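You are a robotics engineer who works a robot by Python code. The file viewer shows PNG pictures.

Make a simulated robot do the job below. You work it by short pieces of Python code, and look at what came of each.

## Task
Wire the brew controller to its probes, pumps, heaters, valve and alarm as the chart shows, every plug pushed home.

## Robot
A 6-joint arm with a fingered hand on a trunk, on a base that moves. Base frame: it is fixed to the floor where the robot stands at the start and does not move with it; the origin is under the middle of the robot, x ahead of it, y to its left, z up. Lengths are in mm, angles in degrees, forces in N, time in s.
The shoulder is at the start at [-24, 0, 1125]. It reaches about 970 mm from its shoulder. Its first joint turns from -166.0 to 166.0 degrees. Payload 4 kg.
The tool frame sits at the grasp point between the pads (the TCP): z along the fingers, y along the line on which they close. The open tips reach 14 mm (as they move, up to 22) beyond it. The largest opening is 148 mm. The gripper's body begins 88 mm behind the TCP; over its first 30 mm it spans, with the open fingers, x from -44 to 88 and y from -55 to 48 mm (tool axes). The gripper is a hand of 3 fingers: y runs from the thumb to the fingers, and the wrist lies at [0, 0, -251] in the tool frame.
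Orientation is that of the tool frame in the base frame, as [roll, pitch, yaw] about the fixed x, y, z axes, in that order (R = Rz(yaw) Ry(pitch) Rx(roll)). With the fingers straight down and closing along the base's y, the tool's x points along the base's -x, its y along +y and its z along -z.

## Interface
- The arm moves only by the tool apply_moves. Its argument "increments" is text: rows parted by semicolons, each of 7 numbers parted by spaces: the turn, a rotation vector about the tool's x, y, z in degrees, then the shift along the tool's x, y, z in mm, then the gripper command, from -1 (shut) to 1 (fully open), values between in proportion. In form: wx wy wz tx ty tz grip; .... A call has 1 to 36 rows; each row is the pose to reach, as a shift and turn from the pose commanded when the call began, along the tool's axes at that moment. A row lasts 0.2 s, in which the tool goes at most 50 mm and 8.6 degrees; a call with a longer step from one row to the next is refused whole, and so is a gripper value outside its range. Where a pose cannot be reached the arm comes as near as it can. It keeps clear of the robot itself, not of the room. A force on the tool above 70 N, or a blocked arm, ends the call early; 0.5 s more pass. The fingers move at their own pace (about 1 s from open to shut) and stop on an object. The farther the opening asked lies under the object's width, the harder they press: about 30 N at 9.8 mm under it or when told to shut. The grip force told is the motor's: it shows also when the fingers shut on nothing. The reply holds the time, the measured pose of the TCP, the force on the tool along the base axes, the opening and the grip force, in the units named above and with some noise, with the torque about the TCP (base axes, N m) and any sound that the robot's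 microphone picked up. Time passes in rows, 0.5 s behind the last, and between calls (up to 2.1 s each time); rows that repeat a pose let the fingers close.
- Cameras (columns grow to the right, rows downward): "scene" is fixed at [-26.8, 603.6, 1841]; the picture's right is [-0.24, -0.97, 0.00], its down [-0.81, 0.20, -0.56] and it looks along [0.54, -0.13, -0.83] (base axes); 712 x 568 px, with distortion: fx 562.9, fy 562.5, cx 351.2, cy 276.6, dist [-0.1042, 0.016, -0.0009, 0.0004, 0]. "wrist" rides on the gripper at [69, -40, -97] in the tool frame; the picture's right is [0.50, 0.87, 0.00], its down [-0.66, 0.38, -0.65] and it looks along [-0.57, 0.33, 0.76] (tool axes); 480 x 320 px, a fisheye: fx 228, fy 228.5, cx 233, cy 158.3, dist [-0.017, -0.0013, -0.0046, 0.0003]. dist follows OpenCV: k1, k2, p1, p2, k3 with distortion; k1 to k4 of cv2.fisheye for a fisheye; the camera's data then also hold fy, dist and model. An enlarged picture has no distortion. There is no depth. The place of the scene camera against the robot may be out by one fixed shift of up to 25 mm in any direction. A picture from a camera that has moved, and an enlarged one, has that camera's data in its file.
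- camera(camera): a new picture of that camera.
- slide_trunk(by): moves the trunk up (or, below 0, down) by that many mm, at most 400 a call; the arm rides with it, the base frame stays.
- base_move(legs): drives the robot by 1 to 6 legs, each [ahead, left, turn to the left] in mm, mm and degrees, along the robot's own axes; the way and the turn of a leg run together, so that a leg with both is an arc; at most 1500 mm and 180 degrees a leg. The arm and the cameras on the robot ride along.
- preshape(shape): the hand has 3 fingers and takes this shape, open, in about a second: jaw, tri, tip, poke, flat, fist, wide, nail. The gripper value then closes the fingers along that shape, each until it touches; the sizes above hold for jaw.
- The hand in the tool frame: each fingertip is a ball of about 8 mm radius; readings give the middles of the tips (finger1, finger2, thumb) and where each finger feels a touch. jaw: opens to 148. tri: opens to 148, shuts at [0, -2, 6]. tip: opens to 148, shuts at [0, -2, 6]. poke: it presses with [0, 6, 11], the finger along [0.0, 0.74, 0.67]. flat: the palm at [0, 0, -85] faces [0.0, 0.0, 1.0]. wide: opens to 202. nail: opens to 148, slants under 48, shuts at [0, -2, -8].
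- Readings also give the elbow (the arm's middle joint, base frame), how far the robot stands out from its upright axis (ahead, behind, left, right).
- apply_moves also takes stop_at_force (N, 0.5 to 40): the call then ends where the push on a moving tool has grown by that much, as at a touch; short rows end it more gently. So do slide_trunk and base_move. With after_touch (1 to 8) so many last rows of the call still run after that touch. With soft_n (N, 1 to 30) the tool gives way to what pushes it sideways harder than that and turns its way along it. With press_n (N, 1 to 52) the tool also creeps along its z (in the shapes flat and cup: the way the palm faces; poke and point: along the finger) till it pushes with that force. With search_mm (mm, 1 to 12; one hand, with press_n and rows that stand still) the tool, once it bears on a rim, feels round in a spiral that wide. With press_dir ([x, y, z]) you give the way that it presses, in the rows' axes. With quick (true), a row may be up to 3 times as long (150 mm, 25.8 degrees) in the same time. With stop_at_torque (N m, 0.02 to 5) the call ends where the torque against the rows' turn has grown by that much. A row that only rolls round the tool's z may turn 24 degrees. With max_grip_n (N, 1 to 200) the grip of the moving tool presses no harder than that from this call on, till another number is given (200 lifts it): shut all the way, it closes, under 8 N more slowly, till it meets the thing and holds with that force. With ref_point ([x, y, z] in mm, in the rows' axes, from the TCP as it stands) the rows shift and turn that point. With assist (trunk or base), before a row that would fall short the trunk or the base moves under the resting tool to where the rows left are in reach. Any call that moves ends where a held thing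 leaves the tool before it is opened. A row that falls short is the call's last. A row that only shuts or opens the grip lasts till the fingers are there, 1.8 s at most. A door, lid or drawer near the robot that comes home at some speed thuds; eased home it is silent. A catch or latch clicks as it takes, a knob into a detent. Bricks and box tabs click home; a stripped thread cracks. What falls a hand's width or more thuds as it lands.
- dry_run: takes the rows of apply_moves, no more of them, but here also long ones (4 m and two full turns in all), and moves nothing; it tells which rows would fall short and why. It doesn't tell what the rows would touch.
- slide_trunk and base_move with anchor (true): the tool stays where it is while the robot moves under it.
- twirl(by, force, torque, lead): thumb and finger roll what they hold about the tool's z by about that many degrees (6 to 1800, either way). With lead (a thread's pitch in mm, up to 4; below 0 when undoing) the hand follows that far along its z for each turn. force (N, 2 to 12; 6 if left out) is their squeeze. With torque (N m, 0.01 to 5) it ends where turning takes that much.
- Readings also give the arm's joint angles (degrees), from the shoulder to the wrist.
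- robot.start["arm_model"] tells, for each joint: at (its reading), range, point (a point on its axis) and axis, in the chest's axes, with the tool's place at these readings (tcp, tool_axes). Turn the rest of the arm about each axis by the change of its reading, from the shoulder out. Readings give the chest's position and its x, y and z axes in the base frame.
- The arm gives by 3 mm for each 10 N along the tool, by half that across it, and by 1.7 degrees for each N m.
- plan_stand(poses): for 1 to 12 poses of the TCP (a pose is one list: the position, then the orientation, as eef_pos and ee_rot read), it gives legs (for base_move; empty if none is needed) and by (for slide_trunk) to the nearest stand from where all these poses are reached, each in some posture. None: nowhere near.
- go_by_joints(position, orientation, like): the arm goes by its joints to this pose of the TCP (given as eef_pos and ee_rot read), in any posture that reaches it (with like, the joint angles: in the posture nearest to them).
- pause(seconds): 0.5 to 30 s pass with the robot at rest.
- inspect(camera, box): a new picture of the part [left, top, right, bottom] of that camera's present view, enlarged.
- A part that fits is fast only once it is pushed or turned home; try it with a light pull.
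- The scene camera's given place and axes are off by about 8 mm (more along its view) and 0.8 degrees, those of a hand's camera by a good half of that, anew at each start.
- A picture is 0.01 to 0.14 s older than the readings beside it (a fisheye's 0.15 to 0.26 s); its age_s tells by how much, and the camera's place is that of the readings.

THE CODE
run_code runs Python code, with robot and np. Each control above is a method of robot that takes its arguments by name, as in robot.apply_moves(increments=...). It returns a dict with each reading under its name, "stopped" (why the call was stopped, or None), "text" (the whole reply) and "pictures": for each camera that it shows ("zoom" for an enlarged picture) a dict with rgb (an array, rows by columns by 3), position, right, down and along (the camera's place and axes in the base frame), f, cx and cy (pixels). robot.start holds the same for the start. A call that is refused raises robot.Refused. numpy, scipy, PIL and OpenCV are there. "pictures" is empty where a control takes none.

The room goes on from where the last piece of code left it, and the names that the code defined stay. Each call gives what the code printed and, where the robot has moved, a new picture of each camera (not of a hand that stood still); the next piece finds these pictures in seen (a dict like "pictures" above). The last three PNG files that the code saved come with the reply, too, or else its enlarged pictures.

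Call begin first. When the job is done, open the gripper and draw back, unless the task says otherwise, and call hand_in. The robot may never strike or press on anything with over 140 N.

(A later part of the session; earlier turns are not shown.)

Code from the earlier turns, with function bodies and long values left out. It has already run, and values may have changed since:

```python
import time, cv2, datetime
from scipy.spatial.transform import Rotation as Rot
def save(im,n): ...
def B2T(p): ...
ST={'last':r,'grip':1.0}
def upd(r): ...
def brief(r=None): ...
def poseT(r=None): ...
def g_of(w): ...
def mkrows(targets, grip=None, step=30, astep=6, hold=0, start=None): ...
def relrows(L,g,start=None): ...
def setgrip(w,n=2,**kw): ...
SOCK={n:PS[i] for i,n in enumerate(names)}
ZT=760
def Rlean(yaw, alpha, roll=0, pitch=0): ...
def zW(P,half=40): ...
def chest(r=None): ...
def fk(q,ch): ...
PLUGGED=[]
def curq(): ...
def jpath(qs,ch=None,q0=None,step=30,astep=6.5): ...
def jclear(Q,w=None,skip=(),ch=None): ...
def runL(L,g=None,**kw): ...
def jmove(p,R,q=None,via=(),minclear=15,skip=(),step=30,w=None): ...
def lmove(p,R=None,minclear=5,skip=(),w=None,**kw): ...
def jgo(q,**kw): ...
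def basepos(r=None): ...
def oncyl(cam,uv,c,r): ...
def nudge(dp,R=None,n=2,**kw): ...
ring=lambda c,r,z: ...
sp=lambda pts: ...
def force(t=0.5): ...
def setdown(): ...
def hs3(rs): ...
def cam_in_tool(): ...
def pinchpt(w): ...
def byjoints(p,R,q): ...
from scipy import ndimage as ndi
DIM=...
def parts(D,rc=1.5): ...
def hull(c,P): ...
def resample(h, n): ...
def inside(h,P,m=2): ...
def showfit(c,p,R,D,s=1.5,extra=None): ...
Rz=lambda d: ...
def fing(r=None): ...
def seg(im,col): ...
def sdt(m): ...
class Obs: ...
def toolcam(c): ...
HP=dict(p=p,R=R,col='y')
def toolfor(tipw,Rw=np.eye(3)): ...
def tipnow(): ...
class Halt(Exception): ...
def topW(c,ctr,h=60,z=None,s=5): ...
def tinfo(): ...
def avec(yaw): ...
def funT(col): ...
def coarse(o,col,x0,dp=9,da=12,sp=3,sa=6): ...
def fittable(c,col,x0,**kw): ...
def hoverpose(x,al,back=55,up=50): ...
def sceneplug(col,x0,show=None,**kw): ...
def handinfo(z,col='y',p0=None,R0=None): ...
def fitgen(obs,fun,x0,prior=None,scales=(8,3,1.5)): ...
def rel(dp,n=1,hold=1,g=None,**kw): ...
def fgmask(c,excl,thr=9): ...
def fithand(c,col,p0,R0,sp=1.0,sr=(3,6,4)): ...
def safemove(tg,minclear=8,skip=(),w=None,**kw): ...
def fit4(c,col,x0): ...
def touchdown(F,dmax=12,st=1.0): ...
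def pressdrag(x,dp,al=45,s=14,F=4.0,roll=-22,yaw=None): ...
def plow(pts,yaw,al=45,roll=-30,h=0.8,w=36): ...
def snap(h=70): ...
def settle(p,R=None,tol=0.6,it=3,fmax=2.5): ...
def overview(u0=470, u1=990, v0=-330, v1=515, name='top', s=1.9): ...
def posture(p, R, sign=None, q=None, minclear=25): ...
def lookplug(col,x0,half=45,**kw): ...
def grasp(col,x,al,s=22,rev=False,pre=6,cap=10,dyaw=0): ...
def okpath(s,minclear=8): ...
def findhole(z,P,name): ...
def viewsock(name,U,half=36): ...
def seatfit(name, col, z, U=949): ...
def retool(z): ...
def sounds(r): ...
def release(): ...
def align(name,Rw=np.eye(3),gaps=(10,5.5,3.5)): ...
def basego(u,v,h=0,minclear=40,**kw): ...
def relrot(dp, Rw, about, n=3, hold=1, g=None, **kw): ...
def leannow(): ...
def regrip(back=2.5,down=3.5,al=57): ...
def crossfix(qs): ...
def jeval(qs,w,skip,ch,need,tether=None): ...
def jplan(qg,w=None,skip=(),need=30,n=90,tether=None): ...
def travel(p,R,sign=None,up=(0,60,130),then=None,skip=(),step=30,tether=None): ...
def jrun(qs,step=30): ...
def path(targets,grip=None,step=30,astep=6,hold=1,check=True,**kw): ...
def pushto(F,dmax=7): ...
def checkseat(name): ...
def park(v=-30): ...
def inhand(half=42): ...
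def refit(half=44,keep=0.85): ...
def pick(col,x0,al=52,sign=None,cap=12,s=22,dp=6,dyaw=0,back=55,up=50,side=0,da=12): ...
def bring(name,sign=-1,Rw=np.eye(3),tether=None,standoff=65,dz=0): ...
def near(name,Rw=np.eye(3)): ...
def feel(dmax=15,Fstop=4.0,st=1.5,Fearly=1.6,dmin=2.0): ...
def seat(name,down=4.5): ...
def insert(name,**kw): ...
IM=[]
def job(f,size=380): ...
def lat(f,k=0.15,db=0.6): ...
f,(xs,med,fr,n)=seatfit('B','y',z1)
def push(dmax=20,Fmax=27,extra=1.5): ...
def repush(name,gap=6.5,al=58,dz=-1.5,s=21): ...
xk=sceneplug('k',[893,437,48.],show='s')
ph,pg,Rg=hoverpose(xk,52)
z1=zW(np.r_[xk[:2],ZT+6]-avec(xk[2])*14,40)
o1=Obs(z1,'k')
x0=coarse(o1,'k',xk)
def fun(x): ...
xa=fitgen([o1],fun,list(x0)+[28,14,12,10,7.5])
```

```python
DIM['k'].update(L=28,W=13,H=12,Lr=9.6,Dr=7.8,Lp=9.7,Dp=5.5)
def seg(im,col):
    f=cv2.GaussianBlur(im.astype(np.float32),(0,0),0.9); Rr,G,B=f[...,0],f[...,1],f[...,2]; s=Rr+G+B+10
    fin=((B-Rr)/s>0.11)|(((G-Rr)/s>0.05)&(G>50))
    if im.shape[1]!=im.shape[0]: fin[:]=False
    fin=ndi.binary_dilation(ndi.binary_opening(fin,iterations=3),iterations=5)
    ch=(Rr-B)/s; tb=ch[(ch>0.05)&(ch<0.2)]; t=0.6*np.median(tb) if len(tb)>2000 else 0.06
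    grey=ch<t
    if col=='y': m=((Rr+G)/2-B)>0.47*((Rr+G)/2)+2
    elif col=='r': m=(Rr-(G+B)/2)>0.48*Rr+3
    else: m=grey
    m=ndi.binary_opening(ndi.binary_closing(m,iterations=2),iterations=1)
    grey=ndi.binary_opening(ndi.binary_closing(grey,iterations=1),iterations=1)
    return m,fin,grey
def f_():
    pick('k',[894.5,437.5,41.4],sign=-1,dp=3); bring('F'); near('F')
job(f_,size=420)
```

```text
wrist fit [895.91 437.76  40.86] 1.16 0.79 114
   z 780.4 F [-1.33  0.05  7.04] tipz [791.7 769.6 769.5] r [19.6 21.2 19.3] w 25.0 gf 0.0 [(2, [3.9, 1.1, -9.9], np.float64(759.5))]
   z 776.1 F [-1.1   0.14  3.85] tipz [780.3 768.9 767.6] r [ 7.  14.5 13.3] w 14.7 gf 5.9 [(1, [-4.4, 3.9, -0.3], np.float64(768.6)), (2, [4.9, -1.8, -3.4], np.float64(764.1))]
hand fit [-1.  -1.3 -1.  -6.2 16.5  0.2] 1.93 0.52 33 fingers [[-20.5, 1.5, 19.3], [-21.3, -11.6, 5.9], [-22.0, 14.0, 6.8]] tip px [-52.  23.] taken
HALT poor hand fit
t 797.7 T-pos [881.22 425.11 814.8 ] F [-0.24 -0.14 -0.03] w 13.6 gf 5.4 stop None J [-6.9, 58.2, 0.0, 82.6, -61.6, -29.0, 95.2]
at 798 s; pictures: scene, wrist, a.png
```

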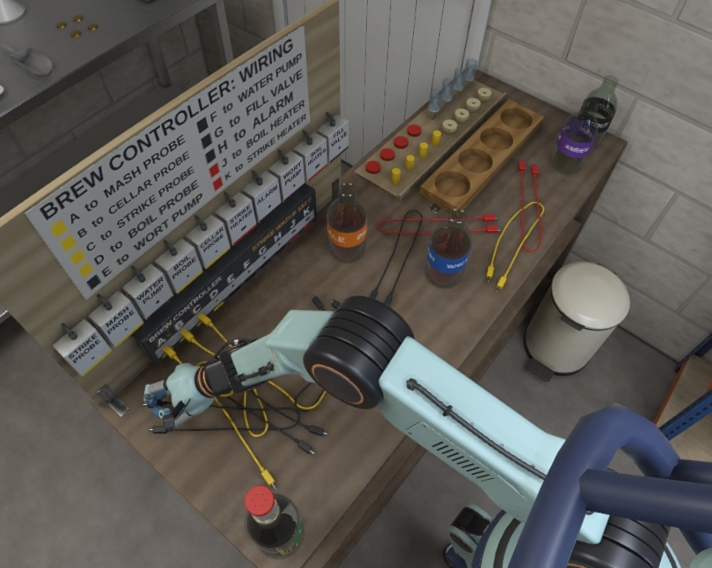

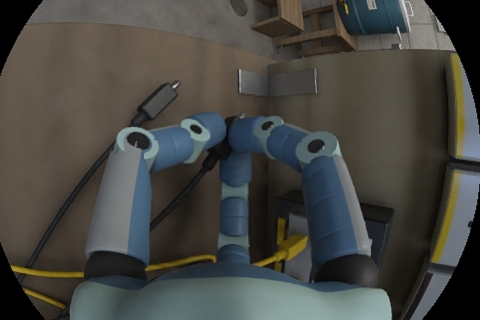

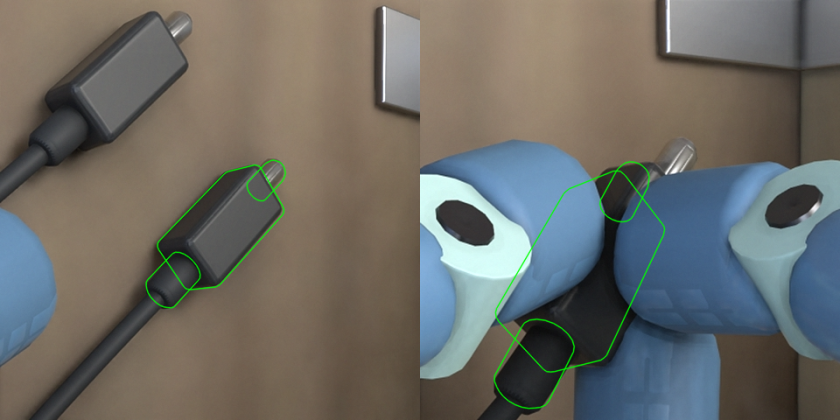

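```python
def bgest(c,excl,sig):
    f=cv2.GaussianBlur(c['rgb'].astype(np.float32),(0,0),1.0); ch=(f[...,0]-f[...,2])/(f.sum(2)+10)
    w=((~excl)&(ch>0.05)&(ch<0.22)).astype(np.float32)
    bg=(cv2.GaussianBlur(f*w[...,None],(0,0),sig)+1e-3*cv2.GaussianBlur(f*w[...,None],(0,0),70))/((cv2.GaussianBlur(w,(0,0),sig)+1e-3*cv2.GaussianBlur(w,(0,0),70))[...,None]+1e-9)
    return f,bg
def hullmask(tc,p,R,D,dil):
    ex=np.zeros(tc['rgb'].shape[:2],np.uint8)
    for Q in parts(D): cv2.fillConvexPoly(ex,hull(tc,Q@R.T+p).astype(np.int32),1)
    return cv2.dilate(ex,cv2.getStructuringElement(cv2.MORPH_ELLIPSE,(2*dil+1,2*dil+1)))>0
def fithand(c,col,p0,R0,sp=1.0,sr=(3,5,3)):
    tc=toolcam(c); o=Obs(tc,col,pin=True); D=DIM[col]; ctr=np.array([-20.,0,0]); m0=o.m.copy()
    def fun(x):
        R=R0@Rot.from_rotvec(np.radians(x[3:])).as_matrix(); return p0+R0@(ctr+x[:3])-R@ctr,R,D
    pr=lambda x:np.r_[x[:3]/sp,x[3:]/np.array(sr)]
    def masks(x,dil,sig):
        p,R,_=fun(x); f,bg=bgest(tc,hullmask(tc,p,R,D,dil)|ndi.binary_dilation(o.fin,iterations=4),sig)
        V=f.sum(2)/(bg.sum(2)+1); ch=lambda a:(a[...,0]-a[...,2])/(a.sum(2)+10)
        cl=lambda m:ndi.binary_opening(ndi.binary_closing(m,iterations=3),iterations=1)
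        o.fg=cl((np.abs(V-1)>0.16)|(np.abs(ch(f)-ch(bg))>0.035))
        if col=='k': o.m=cl((V<0.68)|(ch(f)<0.5*ch(bg))); o.sd=sdt(o.m|o.fin)
        o.sp=sdt(o.fg|o.m)+0.7
    masks(np.zeros(6),30,20)
    v=o.valid(*fun(np.zeros(6))); best=None
    for pt in range(-12,16,3):
        for dx in (-3,-1.5,0,1.5,3):
            for dz in (-2,-1,0,1,2):
                x=np.array([dx,0,dz,0,pt,0.]); e=np.minimum(np.abs(o.res(*fun(x),v)),10).mean()+0.03*abs(pt)
                if best is None or e<best[0]: best=(e,x)
    x,*_=fitgen([o],fun,best[1],prior=pr,scales=(6,3)); masks(x,11,12)
    x,med,fr,n=fitgen([o],fun,x,prior=pr,scales=(3,1.5))
    p,R,_=fun(x); return p,R,(x,med,fr,n),o
HP['fr']=0; im=refit(); o=HP['o']; save(np.hstack([im,np.dstack([o.m,o.fg,o.fin]).astype(np.uint8)*255]),'a')
```

```text
hand fit [-1.2 -1.2 -1.5  3.  19.9 -0.8] 3.21 0.33 45 fingers [[-21.5, 4.4, 19.3], [-21.8, -10.6, 8.2], [-22.1, 14.8, 4.9]] tip px [-15.   2.] taken
at 798 s; pictures: scene, wrist, a.png
```

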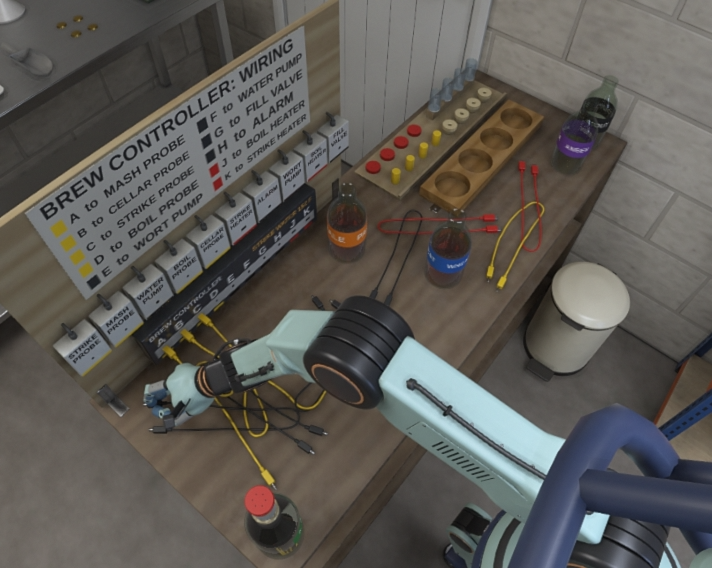

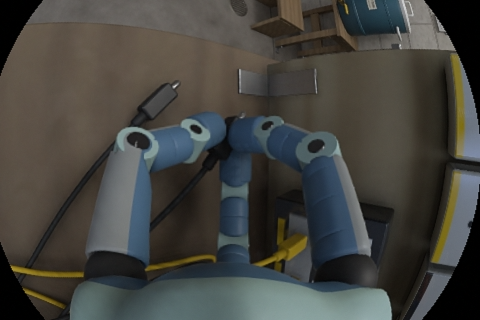

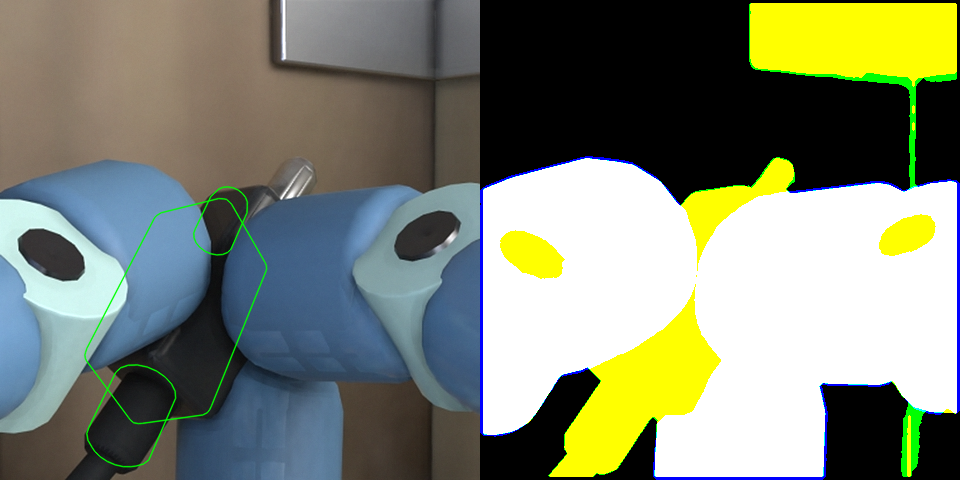

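```python
from scipy.optimize import minimize
def fithand(c,col,p0,R0,sp=1.0,sr=(3,5,3)):
    tc=toolcam(c); o=Obs(tc,col,pin=True); D=DIM[col]; ctr=np.array([-20.,0,0]); PT=parts(D)
    def fun(x):
        R=R0@Rot.from_rotvec(np.radians(x[3:])).as_matrix(); return p0+R0@(ctr+x[:3])-R@ctr,R,D
    pr=lambda x:np.r_[x[:3]/sp,x[3:]/np.array(sr)]
    def masks(x,dil,sig):
        p,R,_=fun(x); f,bg=bgest(tc,hullmask(tc,p,R,D,dil)|ndi.binary_dilation(o.fin,iterations=4),sig)
        V=f.sum(2)/(bg.sum(2)+1); ch=lambda a:(a[...,0]-a[...,2])/(a.sum(2)+10)
        cl=lambda m:ndi.binary_opening(ndi.binary_closing(m,iterations=3),iterations=1)
        o.fg=cl((np.abs(V-1)>0.16)|(np.abs(ch(f)-ch(bg))>0.035))
        if col=='k': o.m=cl((V<0.68)|(ch(f)<0.5*ch(bg))); o.sd=sdt(o.m|o.fin)
        o.sp=sdt(o.fg|o.m)+0.7
    masks(np.zeros(6),30,20)
    pinz=np.zeros(o.m.shape,np.uint8); p,R,_=fun(np.zeros(6)); cv2.fillConvexPoly(pinz,hull(tc,PT[3]@R.T+p).astype(np.int32),1); pinz=cv2.dilate(pinz,np.ones((71,71),np.uint8))>0
    Wm=np.where(o.fin,0,np.where(o.m|(o.fg&pinz),1.,-1.)).astype(np.float32); Wm[pinz]*=2; Wm=cv2.resize(Wm,None,fx=.5,fy=.5,interpolation=cv2.INTER_AREA)
    def area(x):
        p,R,_=fun(x); im=np.zeros(Wm.shape,np.uint8)
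        for i in (0,1,3): cv2.fillConvexPoly(im,((hull(tc,PT[i]@R.T+p)/2-.25)*16).astype(np.int32),255,cv2.LINE_AA,4)
        return -(Wm*im).sum()/255+6*(pr(x)**2).sum()
    G=[np.array([dx,0,dz,0,pt,0.]) for pt in range(-12,16,3) for dx in (-3,-1.5,0,1.5,3) for dz in (-2,-1,0,1,2)]
    x=min(G,key=area); x=minimize(area,x,method='Nelder-Mead',options=dict(initial_simplex=np.vstack([x,x+np.diag([1,1,1,3,3,3.])]),maxfev=350,xatol=0.05,fatol=0.5)).x
    masks(x,11,12); x1=x.copy()
    x,med,fr,n=fitgen([o],fun,x,prior=lambda y:np.r_[pr(y),(y-x1)/[.7,.7,.7,2,1.5,1.5]],scales=(2,1.5))
    p,R,_=fun(x); return p,R,(x,med,fr,n),o
HP['fr']=0; t0=time.time(); im=refit(); print(time.time()-t0); save(im,'a')
```

```text
hand fit [-0.1 -1.6  1.4 -5.  -1.7  4.6] 1.54 0.74 47 fingers [[-15.2, 2.1, 16.1], [-21.0, -11.0, 4.0], [-19.8, 14.7, 4.5]] tip px [ 75. -29.] taken
5.530163049697876
at 799 s; pictures: scene, wrist, a.png
```

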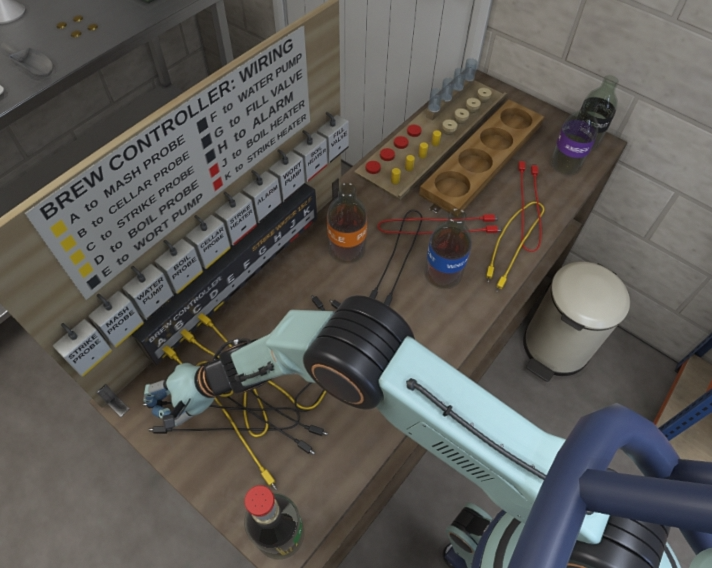

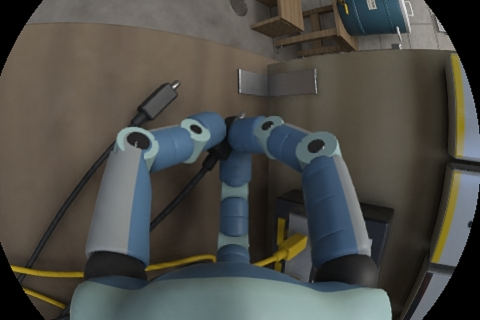

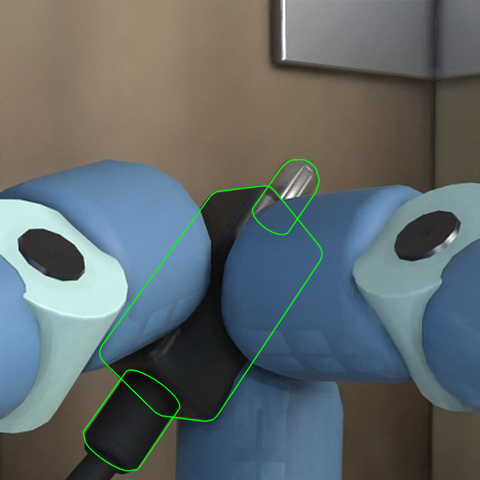

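```python
DIM['k']['Dp']=5.3
def f_():
    p,R=poseT(); safemove([(np.array([800,380,870.]),R)],step=20)
    bring('F'); near('F')
job(f_,size=480)
```

```text
hand fit [ 0.2 -1.8 -0.1 -5.8 -3.4  2.5] 1.05 0.93 45 fingers [[-15.0, 2.0, 17.5], [-20.7, -11.0, 5.3], [-20.7, 14.2, 5.5]] tip px [3. 6.] taken
J [ 13.4  54.1   0.   84.5 -43.7 -19.1 100.5]
hole [949.    96.73 828.4 ] size [6.88 6.75] tip [941.38  98.11 828.18] tip-hole [-7.62  1.38 -0.21]
hole [949.    96.14 827.95] size [6.88 6.62] tip [943.73  96.08 828.18] tip-hole [-5.27 -0.06  0.23]
no hole found
t 809.3 T-pos [915.02  98.15 840.9 ] F [ 0.04 -0.38 -0.26] w 13.4 gf 5.0 stop None J [13.4, 54.5, 0.0, 83.4, -44.8, -18.7, 101.8]
at 809 s; pictures: scene, wrist, a.png
```

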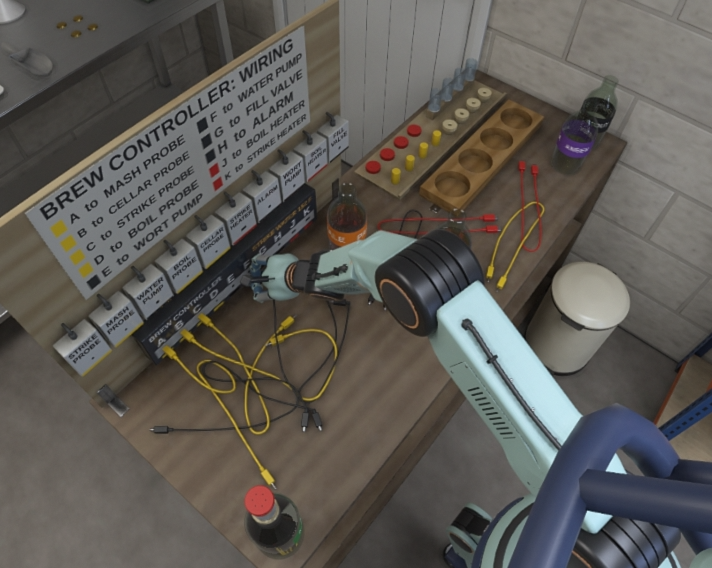

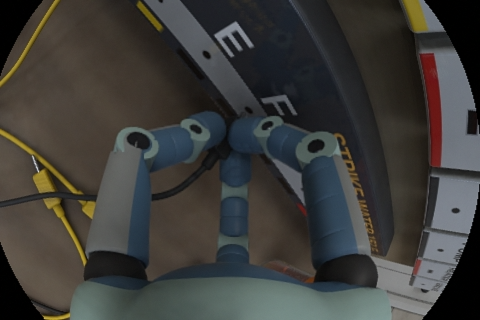

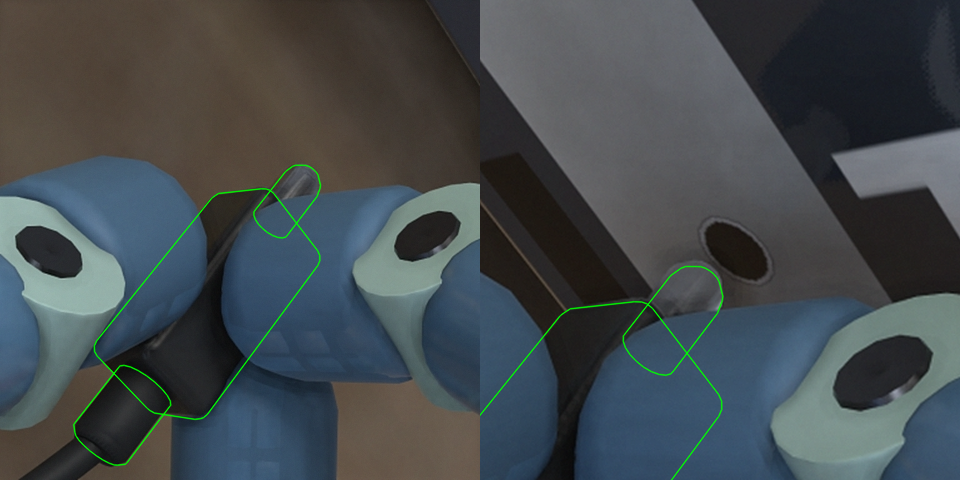

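```python
def f_():
    print(feel(dmax=14,Fstop=4,dmin=1.0)); IM.append(viewsock('F',949)[1][60:540,60:540])
job(f_,size=480)
```

```text
feel -2.0: 0.3 0.1 -0.3 | -0.5: -0.3 0.2 -0.1 | 1.0: -0.1 -0.1 -0.7 | 2.5: -1.3 -0.2 -0.1 | 4.0: -2.1 -0.1 0.2 | 5.5: -2.9 -0.4 1.8 | 7.0: -4.0 -0.9 2.1
True
no hole found
t 817.0 T-pos [922.72  98.71 842.9 ] F [-4.2  -0.14  2.  ] w 12.1 gf 11.8 stop None J [13.2, 55.4, 0.0, 81.1, -47.6, -17.6, 104.8]
at 817 s; pictures: scene, wrist, a.png
```

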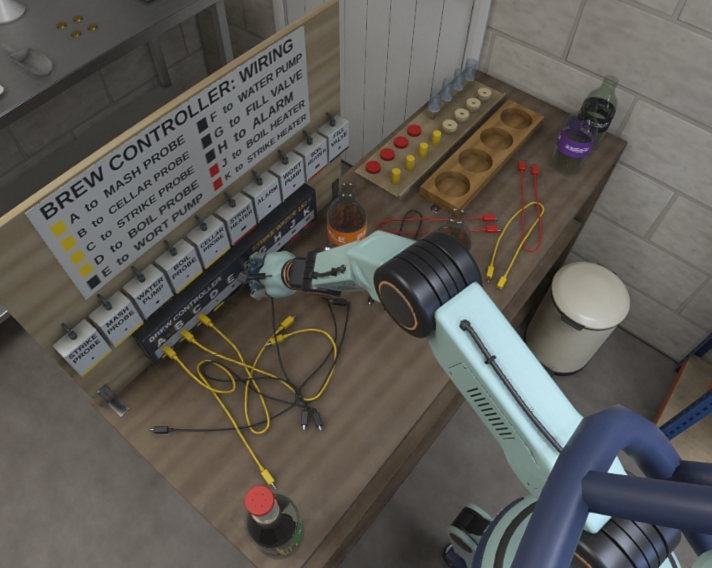

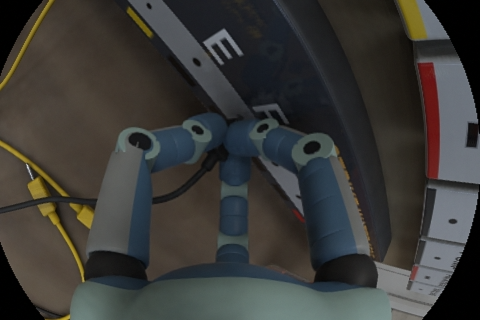

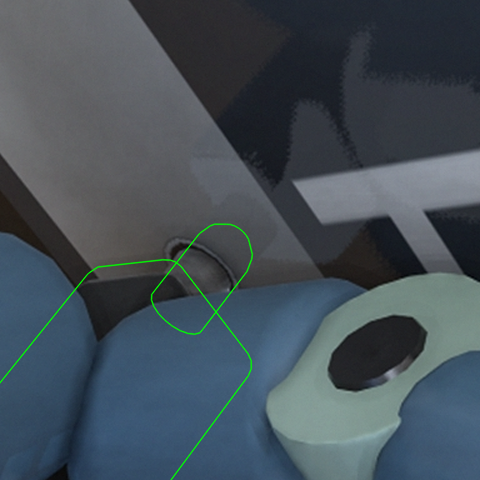

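```python
def pushto(F,dmax=8):
    tot=0; f=force(); sn=False; log=[]
    while f[0]>-F and tot<dmax:
        r=rel(np.array([1.5,0,0])+lat(f),hold=3); tot+=1.5; f=B2T(r['mean force']); log.append('%.1f: %.1f %.1f %.1f %s'%(tot,*f,r.get('heard','')))
        if 'snap' in str(r.get('heard','')): sn=True; r=rel([1.5,0,0],hold=3); log.append('%.1f'%B2T(r['mean force'])[0]); break
    print('   pushto',' | '.join(log)); return tot,sn
def seat(name,down=5.5,F=9.5,dmax=9):
    t,ok=pushto(F,dmax)
    if not ok:
        IM.append(inhand(45)['rgb']); regrip(back=1+max(0,t-3)*0.5,down=down); ok=push()
    if not ok:
        IM.append(inhand(45)['rgb']); raise Halt('no snap')
    release(); PLUGGED.append(name); IM.append(checkseat(name))
job(lambda:seat('F'))
```

```text
pushto 1.5: -4.9 0.2 2.5  | 3.0: -6.3 0.1 1.7  | 4.5: -8.0 0.2 2.4  | 6.0: -11.0 0.3 2.9 
   z 837.7 F [ 1.65 -1.72  1.35] tipz [843.3 830.3 832.1] r [ 8.2 12.2 12.9] w 18.1 gf 29.9 [(0, [5.8, -0.9, -6.7], np.float64(836.5)), (1, [0.5, 5.4, -0.4], np.float64(829.9)), (2, [-0.2, -5.1, -0.4], np.float64(831.6))]
   push 3: -2.5 -0.3 3  | 6: -8.8 -0.2 4.9  | 9: -13.4 -0.4 4.9  | 11: -16.7 -2 5.4  | 13: -18.3 -1.4 6.7  | 15: -17.8 -1.7 8.1  | 17: -18.9 -0.5 10.5  | 19: -17.8 -1.5 10.2 snap | 20.5: -17.6 -0.4 10.3 
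t 845.2 T-pos [881.06  98.57 880.9 ] F [ 0.16 -0.18 -0.23] w 24.2 gf 0.0 stop None J [14.8, 48.2, 0.0, 96.6, -29.9, -31.7, 85.4]
at 845 s; pictures: scene, wrist, a.png
```

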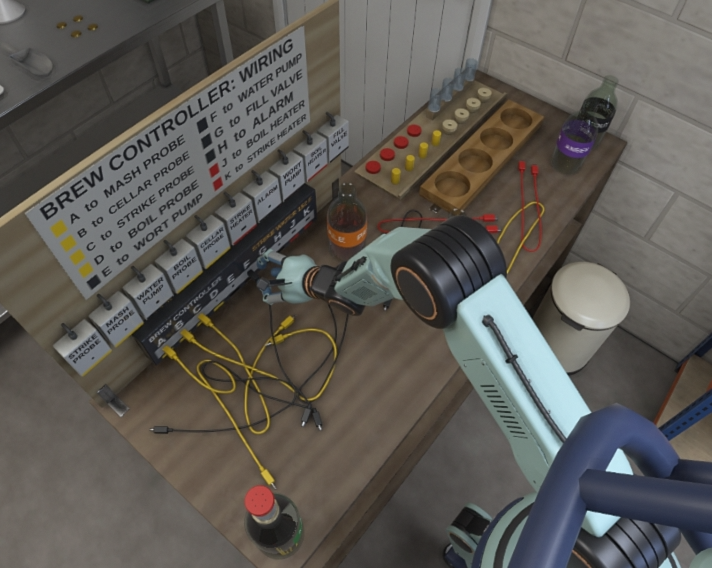

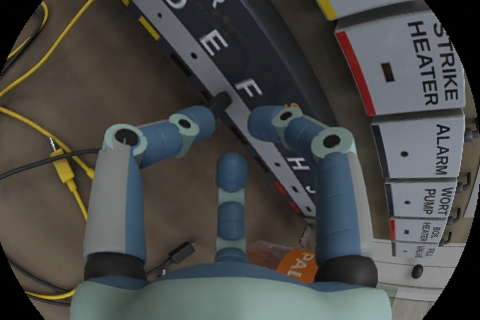

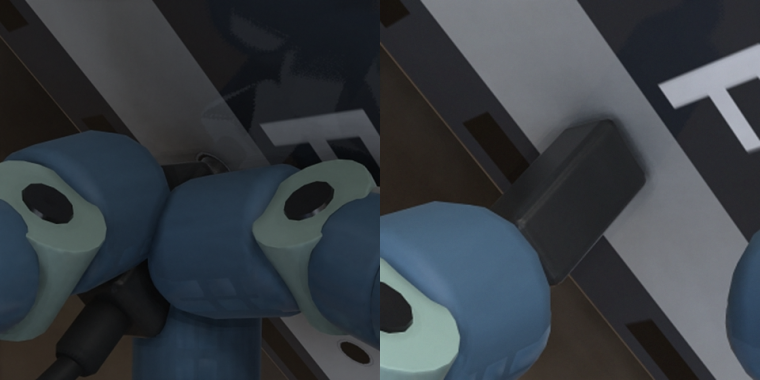

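```python
def push(dmax=22,Fmax=28,extra=1.5):
    tot=0; f=force(); snap_=False; left=None; log=[]; up=0
    try:
        while tot<dmax:
            st=3 if f[0]>-12 else 2
            if left is not None: st=left
            dz=min(2-up,max(0,0.2*(f[2]-4))); up+=dz
            r=rel(np.array([st,0,dz])+lat(f),hold=3); tot+=st; f=B2T(r['mean force']); log.append((tot,round(f[0],1),round(f[1],1),round(f[2],1),r.get('heard','')))
            if left is not None: break
            if 'snap' in str(r.get('heard','')) or 'click' in str(r.get('heard','')): snap_=True; left=extra
            if f[0]<-Fmax: break
    finally: print('   push',' | '.join('%g: %g %g %g %s'%l for l in log))
    return snap_
def park():
    b=basepos(); travel(np.array([640,b[1]-380,1130.]),Rlean(-20,60),sign=-1)
park(); brief(); overview(v0=-130,u0=500,s=1.7)
```

```text
t 848.8 T-pos [ 642.28 -154.82 1131.9 ] F [ 0.14  0.52 -0.8 ] w 24.2 gf 0.0 stop None J [50.5, 10.9, 0.0, 119.3, -66.9, -31.7, 112.6]
at 849 s; pictures: scene, wrist, top.png
```

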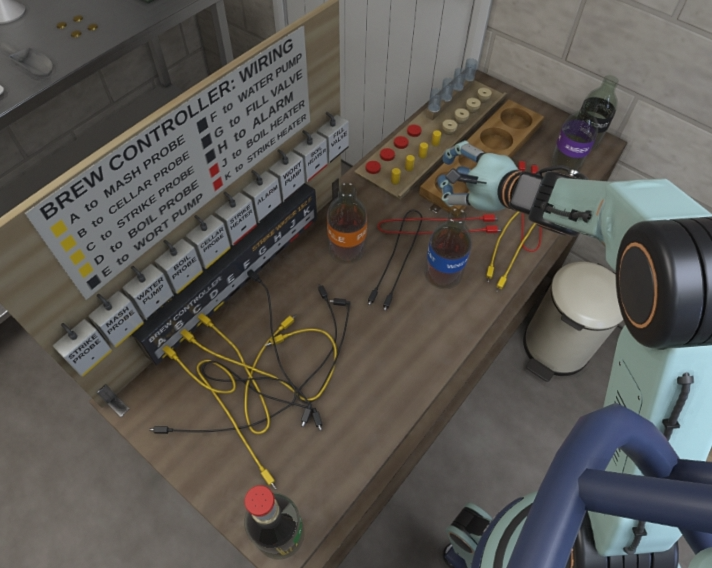

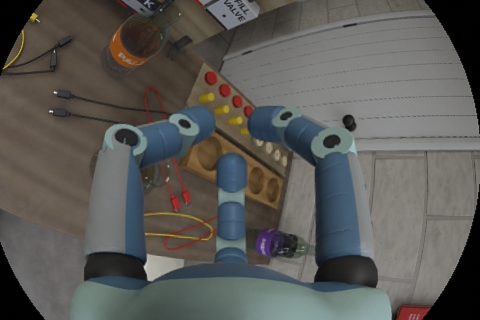

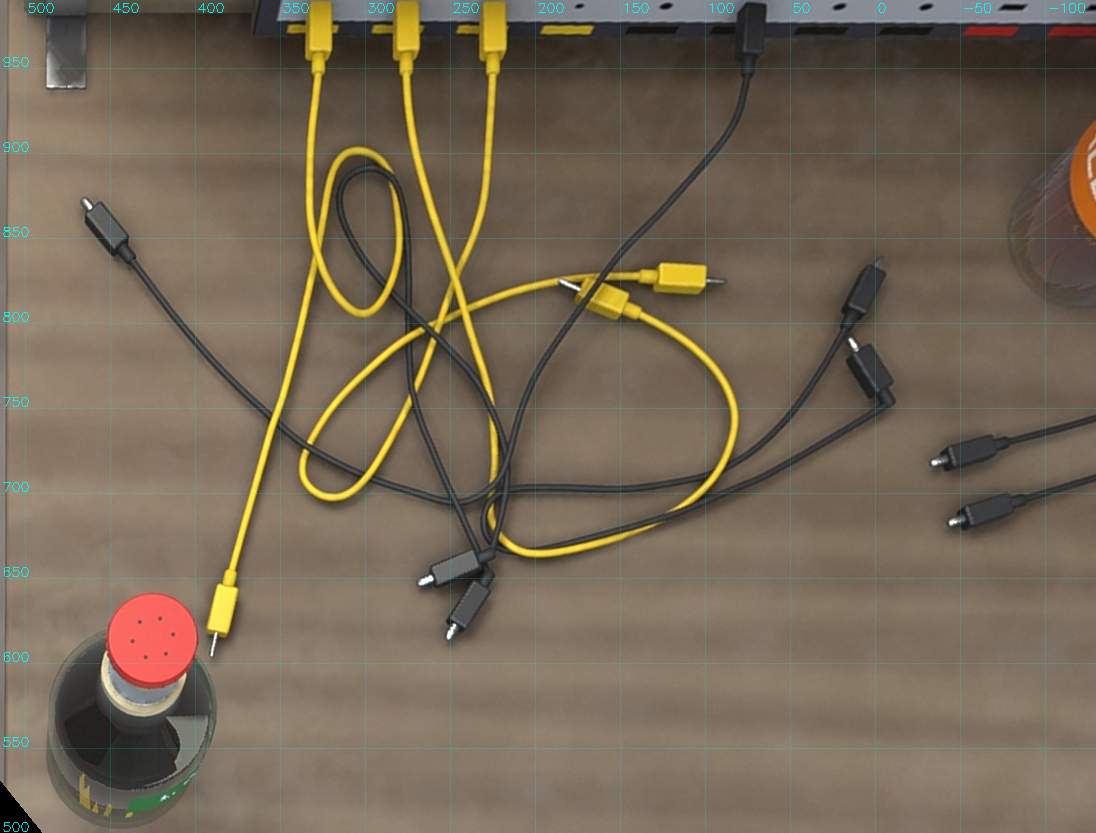

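```python
def carrykw():
    return dict(stop_at_force=4.5) if ST.get('carry') else {}
def jrun(qs,step=30):
    ch=chest(); Q=jpath(qs[1:],step=step); p0,R0=poseT(); f0,G0,_=fk(curq(),ch); dp=p0-f0; dr=Rot.from_matrix(R0@G0.T).as_rotvec(); L=[]
    for i,qq in enumerate(Q):
        a,B,_=fk(qq,ch); L.append((a+dp,Rot.from_rotvec(dr).as_matrix()@B))
    i=0; st=(p0,R0)
    while i<len(L):
        j=min(len(L),i+12)
        while j<len(L) and abs(Q[j-1][5])<13 and j<i+20: j+=1
        r=upd(robot.apply_moves(increments=relrows(L[i:j]+([L[-1]] if j==len(L) else []),ST['grip'],start=st),**carrykw()))
        if r['stopped']: raise Halt(r['stopped'])
        if np.abs(curq()-Q[j-1]).max()>25 or np.linalg.norm(poseT()[0]-L[j-1][0])>15: raise Halt('posture differs %s %s %s'%(curq(),Q[j-1],poseT()[0]-L[j-1][0]))
        i=j; st=L[j-1]
def path(targets,grip=None,step=30,astep=6,hold=1,check=True,**kw):
    L,g=mkrows(targets,grip,step,astep,hold); ST['grip']=g; st=poseT()
    while L:
        n=min(len(L),26); ch,L=L[:n],L[n:]
        r=upd(robot.apply_moves(increments=relrows(ch,g,start=st),**{**carrykw(),**kw})); st=ch[-1]
        if r.get('heard'): print('heard',r['heard'])
        if r['stopped']:
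            if 'stop_at_force' in kw and 'as much as was asked' in r['stopped']: print('touch stop'); break
            raise Halt(r['stopped'])
        if check and np.linalg.norm(poseT()[0]-ch[-1][0])>10 and 'press_n' not in kw: raise Halt('short by %s'%(poseT()[0]-ch[-1][0]))
    return r
def bring(name,sign=-1,Rw=np.eye(3),tether=None,standoff=None,dz=0,via=None):
    S=SOCK[name]+ST.get('off',0); S[0]=ST.get('U',949.); mod=len(name)>1
    if standoff is None: standoff=100 if mod else 65
    pp,Rt=toolfor(S-[standoff,0,-dz+(75 if mod else 0)],Rw); pe,_=toolfor(S+[12,0,0],Rw); pm,_=toolfor(S-[65,0,0],Rw)
    ST['carry']=True
    try:
        if via is not None: R=poseT()[1]; safemove([(np.array(v,float),R) for v in via],step=20)
        travel(pp,Rt,sign=sign,then=[(pm,Rt),(pe,Rt)],step=20,tether=tether); IM.append(refit()); print('cable force',force())
        if mod: pm,Rt=toolfor(S-[60,0,0],Rw); safemove([(pm,Rt)],step=20)
    finally: ST['carry']=False
def insert(name,**kw):
    bring(name,**kw); near(name,Rw=kw.get('Rw',np.eye(3)))
    if not feel(dmin=2.0 if HP['col']=='y' else 1.0):
        IM.append(viewsock(name,ST.get('U',949.))[1][60:540,60:540]); raise Halt('pin not in')
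    seat(name)
def f_():
    pick('k',[866,460,42.],sign=-1,al=54); bring('WATER PUMP'); near('WATER PUMP')
job(f_)
```

```text
wrist fit [867.03 462.56  39.06] 1.31 0.55 113
HALT poor fit
t 855.4 T-pos [808.35 408.99 830.5 ] F [ 0.11 -0.05 -0.29] w 69.9 gf 0.0 stop None J [-5.3, 50.9, 0.0, 101.2, -49.6, -38.6, 78.6]
at 855 s; pictures: scene, wrist, a.png
```

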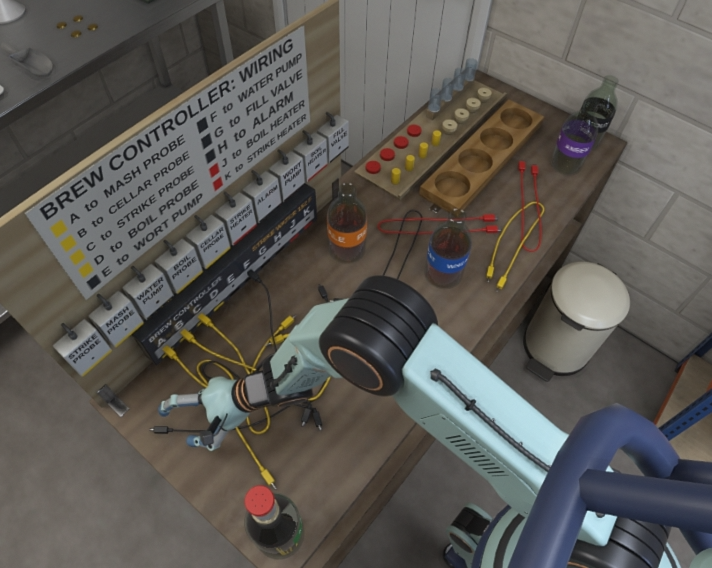

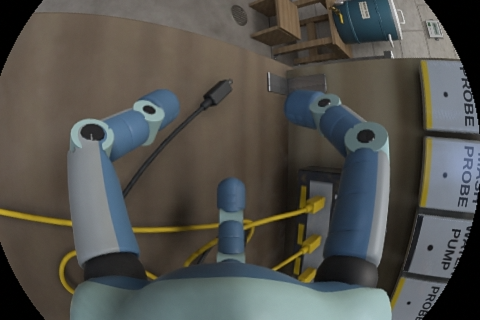

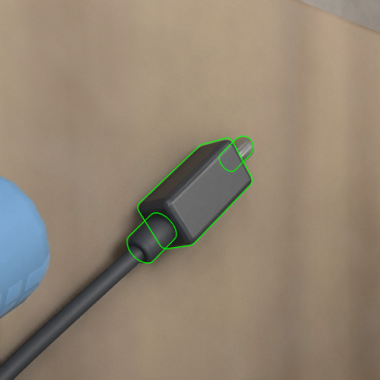

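```python
def pick(col,x0,al=52,sign=None,cap=12,s=22,dp=6,dyaw=0,back=55,up=50,side=0,da=12,lift=40,frmin=None):
    ph,pg,Rg=hoverpose(np.array(x0,float)+[0,0,dyaw],al,back,up); setgrip(70); travel(ph,Rg,sign=sign,then=[(pg,Rg)])
    x,fr,im=lookplug(col,x0,dp=dp,da=da); IM.append(im); ST['x']=x
    if fr<(frmin or (0.5 if col=='k' else 0.7)): raise Halt('poor fit')
    a=avec(x[2]); grasp(col,x+np.r_[side*np.array([-a[1],a[0]]),0],al,s=s,cap=6,dyaw=dyaw)
    rel([0,0,10],n=3,hold=0); rel([0,0,lift-10],n=4,hold=3,max_grip_n=cap)
    Rl=Rlean(dyaw,al); HP.update(col=col,R=Rl.T,p=pinchpt(12+(DIM[col]['W']-13)/0.866)+Rl.T@np.array([s-1,-1.5,-3.5]),fr=0); HP['p0'],HP['R0']=HP['p'],HP['R']
    IM.append(refit())
    if HP['fr']<0.5 or ST['last']['grip_width']<8: raise Halt('poor hand fit')
def f_():
    pick('k',[867,462,39.],sign=-1,al=54); bring('WATER PUMP'); near('WATER PUMP')
job(f_)
```

```text
wrist fit [868.92 461.66  38.92] 1.26 0.6 114
   z 780.8 F [-1.72 -0.73  7.3 ] tipz [794.6 768.  770.1] r [20.8 21.4 19.9] w 26.1 gf 0.2 [(2, [4.8, 1.8, -10.4], np.float64(759.7))]
   z 777.6 F [-0.8   0.88  3.85] tipz [782.6 769.8 769.4] r [ 7.6 14.5 14.5] w 18.7 gf 6.1 [(1, [-3.2, 5.3, 0.6], np.float64(770.3)), (2, [5.3, -1.3, -5.3], np.float64(764.1))]
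hand fit [-1.4 -0.8 -1.  -4.3 -2.4  1.5] 0.72 1.0 44 fingers [[-13.4, 2.2, 18.5], [-20.7, -9.9, 4.4], [-19.4, 14.1, 5.0]] tip px [-5.  7.] taken
hand fit [ -1.7  -1.   -1.   -0.3 -22.2   8.2] 1.45 0.62 55 fingers [[-7.0, 2.4, 14.9], [-18.9, -9.6, 4.6], [-15.7, 14.9, 3.5]] tip px [ 36. -11.] taken
cable force [ 0.36  0.09 -0.09]
HALT refused q [-11.  35.   0.  85. 150. -25. -78.] err 0.0 jump 59 marg 14 clear {}
t 885.5 T-pos [818.89 308.09 905.6 ] F [ 0.36  0.09 -0.09] w 14.4 gf 5.5 stop None J [-9.2, 37.6, 0.0, 111.6, 13.3, -29.1, 57.3]
at 886 s; pictures: scene, wrist, a.png
```

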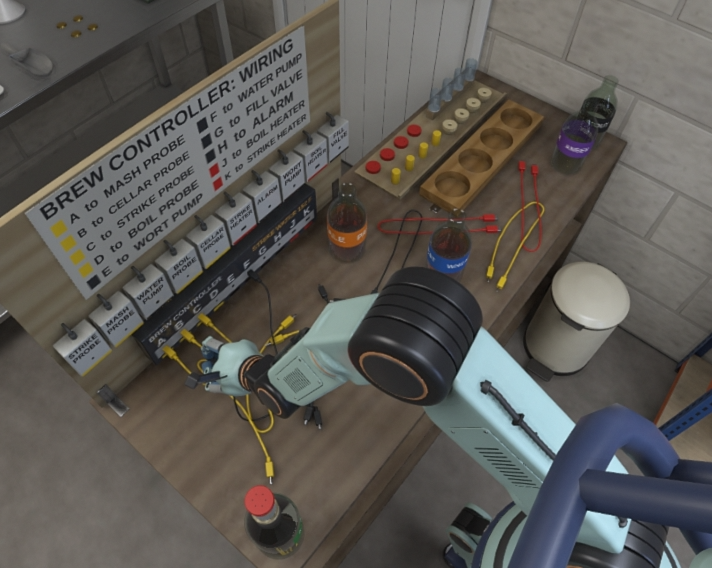

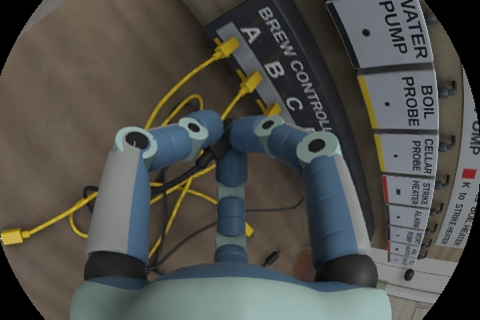

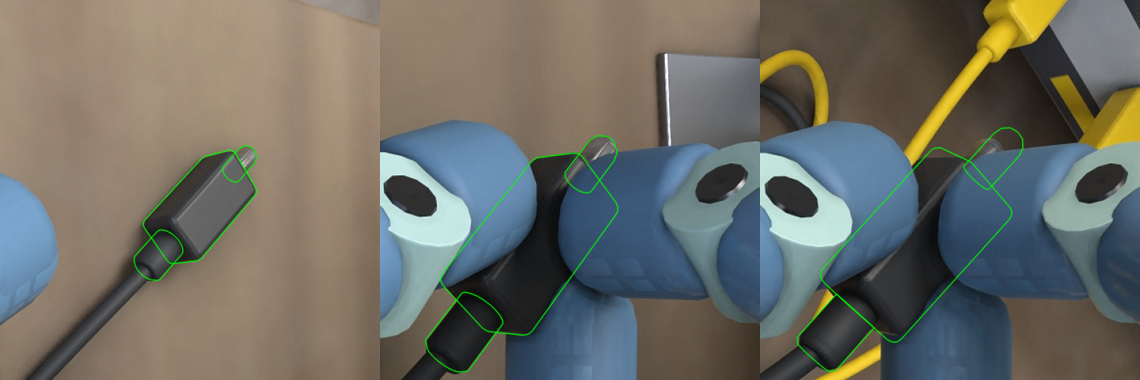

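```python
def edgefit(c,col,p0,R0,prior=(.8,.5,.5,2.5,3,2),w=1.0):
    tc=toolcam(c); o=Obs(tc,col,pin=True); D=DIM[col]; ctr=np.array([-20.,0,0]); PT=parts(D)
    f=cv2.GaussianBlur(np.log(c['rgb'].astype(np.float32)+25),(0,0),1.6)
    gx=cv2.Sobel(f,cv2.CV_32F,1,0)/8; gy=cv2.Sobel(f,cv2.CV_32F,0,1)/8
    def fun(x):
        R=R0@Rot.from_rotvec(np.radians(x[3:])).as_matrix(); return p0+R0@(ctr+x[:3])-R@ctr,R,D
    v=o.valid(*fun(np.zeros(6))); wt=np.r_[np.ones(156),1.5*np.ones(48)][v]
    def score(x):
        P=o.pts(*fun(x))[1]; T=np.vstack([np.roll(q,-1,0)-np.roll(q,1,0) for q in P])[v]; P=np.vstack(P)[v].astype(np.float32)[None]; T/=np.linalg.norm(T,axis=1)[:,None]+1e-9
        a=cv2.remap(gx,P[...,0],P[...,1],cv2.INTER_LINEAR)[0]; b=cv2.remap(gy,P[...,0],P[...,1],cv2.INTER_LINEAR)[0]
        g=np.linalg.norm(a*T[:,1:2]-b*T[:,0:1],axis=1); return (wt*np.tanh(g/0.05)).sum()/wt.sum()
    cost=lambda x:-score(x)+0.012*w*((x/np.array(prior))**2).sum()
    G=[np.array([dx,0,dz,0,pt,0.]) for pt in (-6,-4,-2,0,2,4,6) for dx in (-1,0,1) for dz in (-.6,0,.6)]
    x=min(G,key=cost); x=minimize(cost,x,method='Nelder-Mead',options=dict(initial_simplex=np.vstack([x,x+np.diag([.4,.4,.4,1.5,1,1.])]),maxfev=300,xatol=0.03,fatol=0.002)).x
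    p,R,_=fun(x); return p,R,x,score(np.zeros(6)),score(x)
def track(half=44):
    force(); z=inhand(half); p,R,x,s0,s1=edgefit(z,HP['col'],HP['p'],HP['R']); take=s1>s0+0.04
    print('track',x.round(1),round(s0,2),round(s1,2),'taken' if take else 'kept')
    if take: HP.update(p=p,R=R)
    return showfit(toolcam(z),HP['p'],HP['R'],DIM[HP['col']],s=1)
x=np.array([-1.4,-0.8,-1.,-4.3,-2.4,1.5]); ctr=np.array([-20.,0,0]); R=HP['R0']@Rot.from_rotvec(np.radians(x[3:])).as_matrix(); HP.update(R=R,p=HP['p0']+HP['R0']@(ctr+x[:3])-R@ctr)
def bring(name,sign=-1,Rw=np.eye(3),tether=None,standoff=60,dz=0,via=None):
    S=SOCK[name]+ST.get('off',0); S[0]=ST.get('U',949.)
    pp,Rt=toolfor(S-[standoff,0,-dz],Rw); pe,_=toolfor(S+[12,0,0],Rw)
    ST['carry']=True
    try:
        if via is not None: R=poseT()[1]; safemove([(np.array(v,float),R) for v in via],step=20)
        travel(pp,Rt,sign=sign,then=[(pe,Rt)],step=20,tether=tether); print('cable force',force())
    finally: ST['carry']=False
def near(name,Rw=np.eye(3)):
    S=SOCK[name]+ST.get('off',0); S[0]=ST.get('U',949.)
    pp,Rt=toolfor(S-[(14 if len(name)>1 else 45),0,0],Rw); safemove([(pp,Rt)],step=15,minclear=2); IM.append(track())
    pp,Rt=toolfor(S-[10,0,0],Rw); safemove([(pp,Rt)],step=15,minclear=2); print('J',curq())
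    IM.append(align(name)[60:540,60:540])
def f_():
    bring('WATER PUMP'); near('WATER PUMP')
job(f_,size=480)
```

```text
cable force [-0.58  0.36 -0.57]
track [ 0.1 -0.5  0.2  0.6  1.2  0.1] 0.4 0.48 taken
J [ -8.3  37.5   0.   93.2  30.5 -12.7  38.4]
hole [949.   306.81 966.88] size [6.88 6.62] tip [939.37 308.4  967.26] tip-hole [-9.63  1.59  0.37]
hole [949.   306.35 965.67] size [6.88 6.62] tip [943.99 306.44 965.73] tip-hole [-5.01  0.09  0.06]
no hole found
t 895.9 T-pos [915.37 308.17 979.6 ] F [-0.15  0.23 -0.52] w 14.0 gf 5.0 stop None J [-8.1, 38.2, 0.0, 91.7, 31.5, -11.9, 37.2]
at 896 s; pictures: scene, wrist, a.png
```

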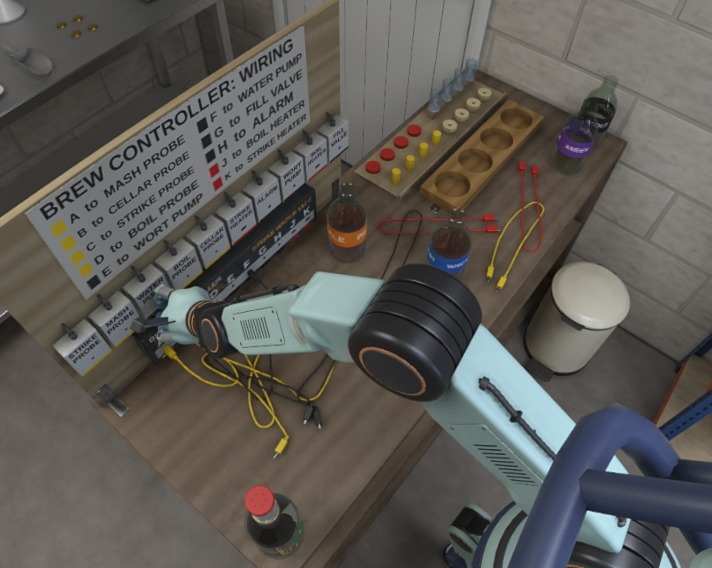

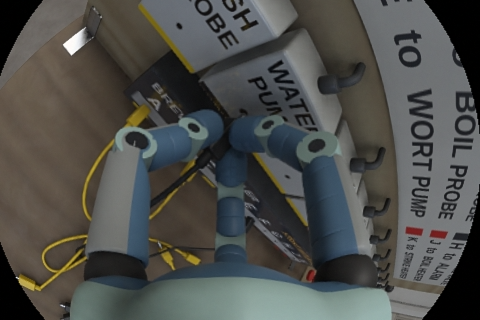

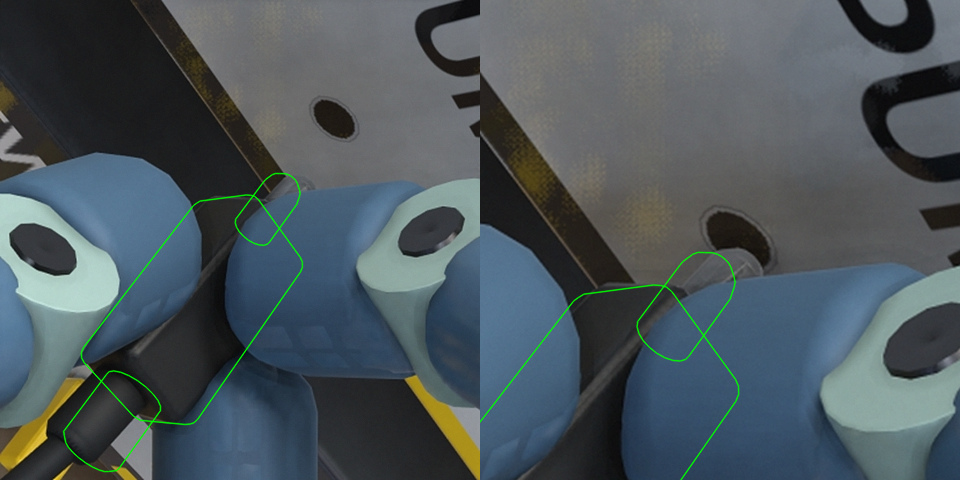

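```python
def edgefit(c,col,p0,R0,prior=(1.2,.7,.7,3,10,3),w=1.0,rng_=range(-21,13,3)):
    tc=toolcam(c); o=Obs(tc,col,pin=True); D=DIM[col]; ctr=np.array([-21.,0,3.5]); fin=ndi.binary_dilation(o.fin,iterations=2)
    L=np.log(c['rgb'].astype(np.float32)+25); G_={}
    for sg in (3.0,1.5):
        f=cv2.GaussianBlur(L,(0,0),sg); G_[sg]=(cv2.Sobel(f,cv2.CV_32F,1,0)/8*sg/1.5,cv2.Sobel(f,cv2.CV_32F,0,1)/8*sg/1.5)
    def fun(x):
        R=R0@Rot.from_rotvec(np.radians(x[3:])).as_matrix(); return p0+R0@(ctr+x[:3])-R@ctr,R,D
    wt0=np.r_[np.ones(156),1.5*np.ones(48)]
    def score(x,sg,v):
        P=o.pts(*fun(x))[1]; T=np.vstack([np.roll(q,-1,0)-np.roll(q,1,0) for q in P])[v]; P=np.vstack(P)[v].astype(np.float32)[None]; T/=np.linalg.norm(T,axis=1)[:,None]+1e-9
        a=cv2.remap(G_[sg][0],P[...,0],P[...,1],cv2.INTER_LINEAR)[0]; b=cv2.remap(G_[sg][1],P[...,0],P[...,1],cv2.INTER_LINEAR)[0]
        I=np.clip(P[0].round().astype(int),0,479); g=np.linalg.norm(a*T[:,1:2]-b*T[:,0:1],axis=1)*~fin[I[:,1],I[:,0]]
        return (wt0[v]*np.tanh(g/0.04)).sum()/(wt0[v].sum()+8)
    pen=lambda x:0.012*w*((x/np.array(prior))**2).sum()
    C=[]
    for pt in rng_:
        v=o.valid(*fun(np.array([0,0,0,0,pt,0.])))
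        x=min([np.array([dx,0,dz,0,pt,0.]) for dx in (-1.5,0,1.5) for dz in (-1,0,1)],key=lambda x:pen(x)-score(x,3.0,v)); C.append((pen(x)-score(x,3.0,v),x,v))
    C.sort(key=lambda t:t[0]); out=[]
    for _,x,v in C[:3]:
        for sg in (3.0,1.5):
            x=minimize(lambda x:pen(x)-score(x,sg,v),x,method='Nelder-Mead',options=dict(initial_simplex=np.vstack([x,x+np.diag([.5,.5,.5,2,1.5,1.5])*sg/3]),maxfev=160,xatol=0.03,fatol=0.002)).x; v=o.valid(*fun(x))
        out.append((pen(x)-score(x,1.5,v),x,score(x,1.5,v)))
    _,x,s1=min(out,key=lambda t:t[0]); p,R,_=fun(x); z0=np.zeros(6); return p,R,x,score(z0,1.5,o.valid(*fun(z0))),s1
rel([-5,0,0],n=2,hold=3); tinfo(); im=track(); save(cv2.resize(im,(720,720)),'a')
```

```text
z 980.4 F [-0.27 -0.09 -0.53] tipz [985.2 970.4 972. ] r [ 7.6 14.5 14.3] w 14.6 gf 5.6 [(1, [0.3, 5.3, 0.3], np.float64(970.7)), (2, [0.1, -6.2, -0.0], np.float64(971.9))]
track [-0.5  0.6 -0.4  1.2 -8.4 -1.4] 0.4 0.68 taken
at 898 s; pictures: scene, wrist, a.png
```

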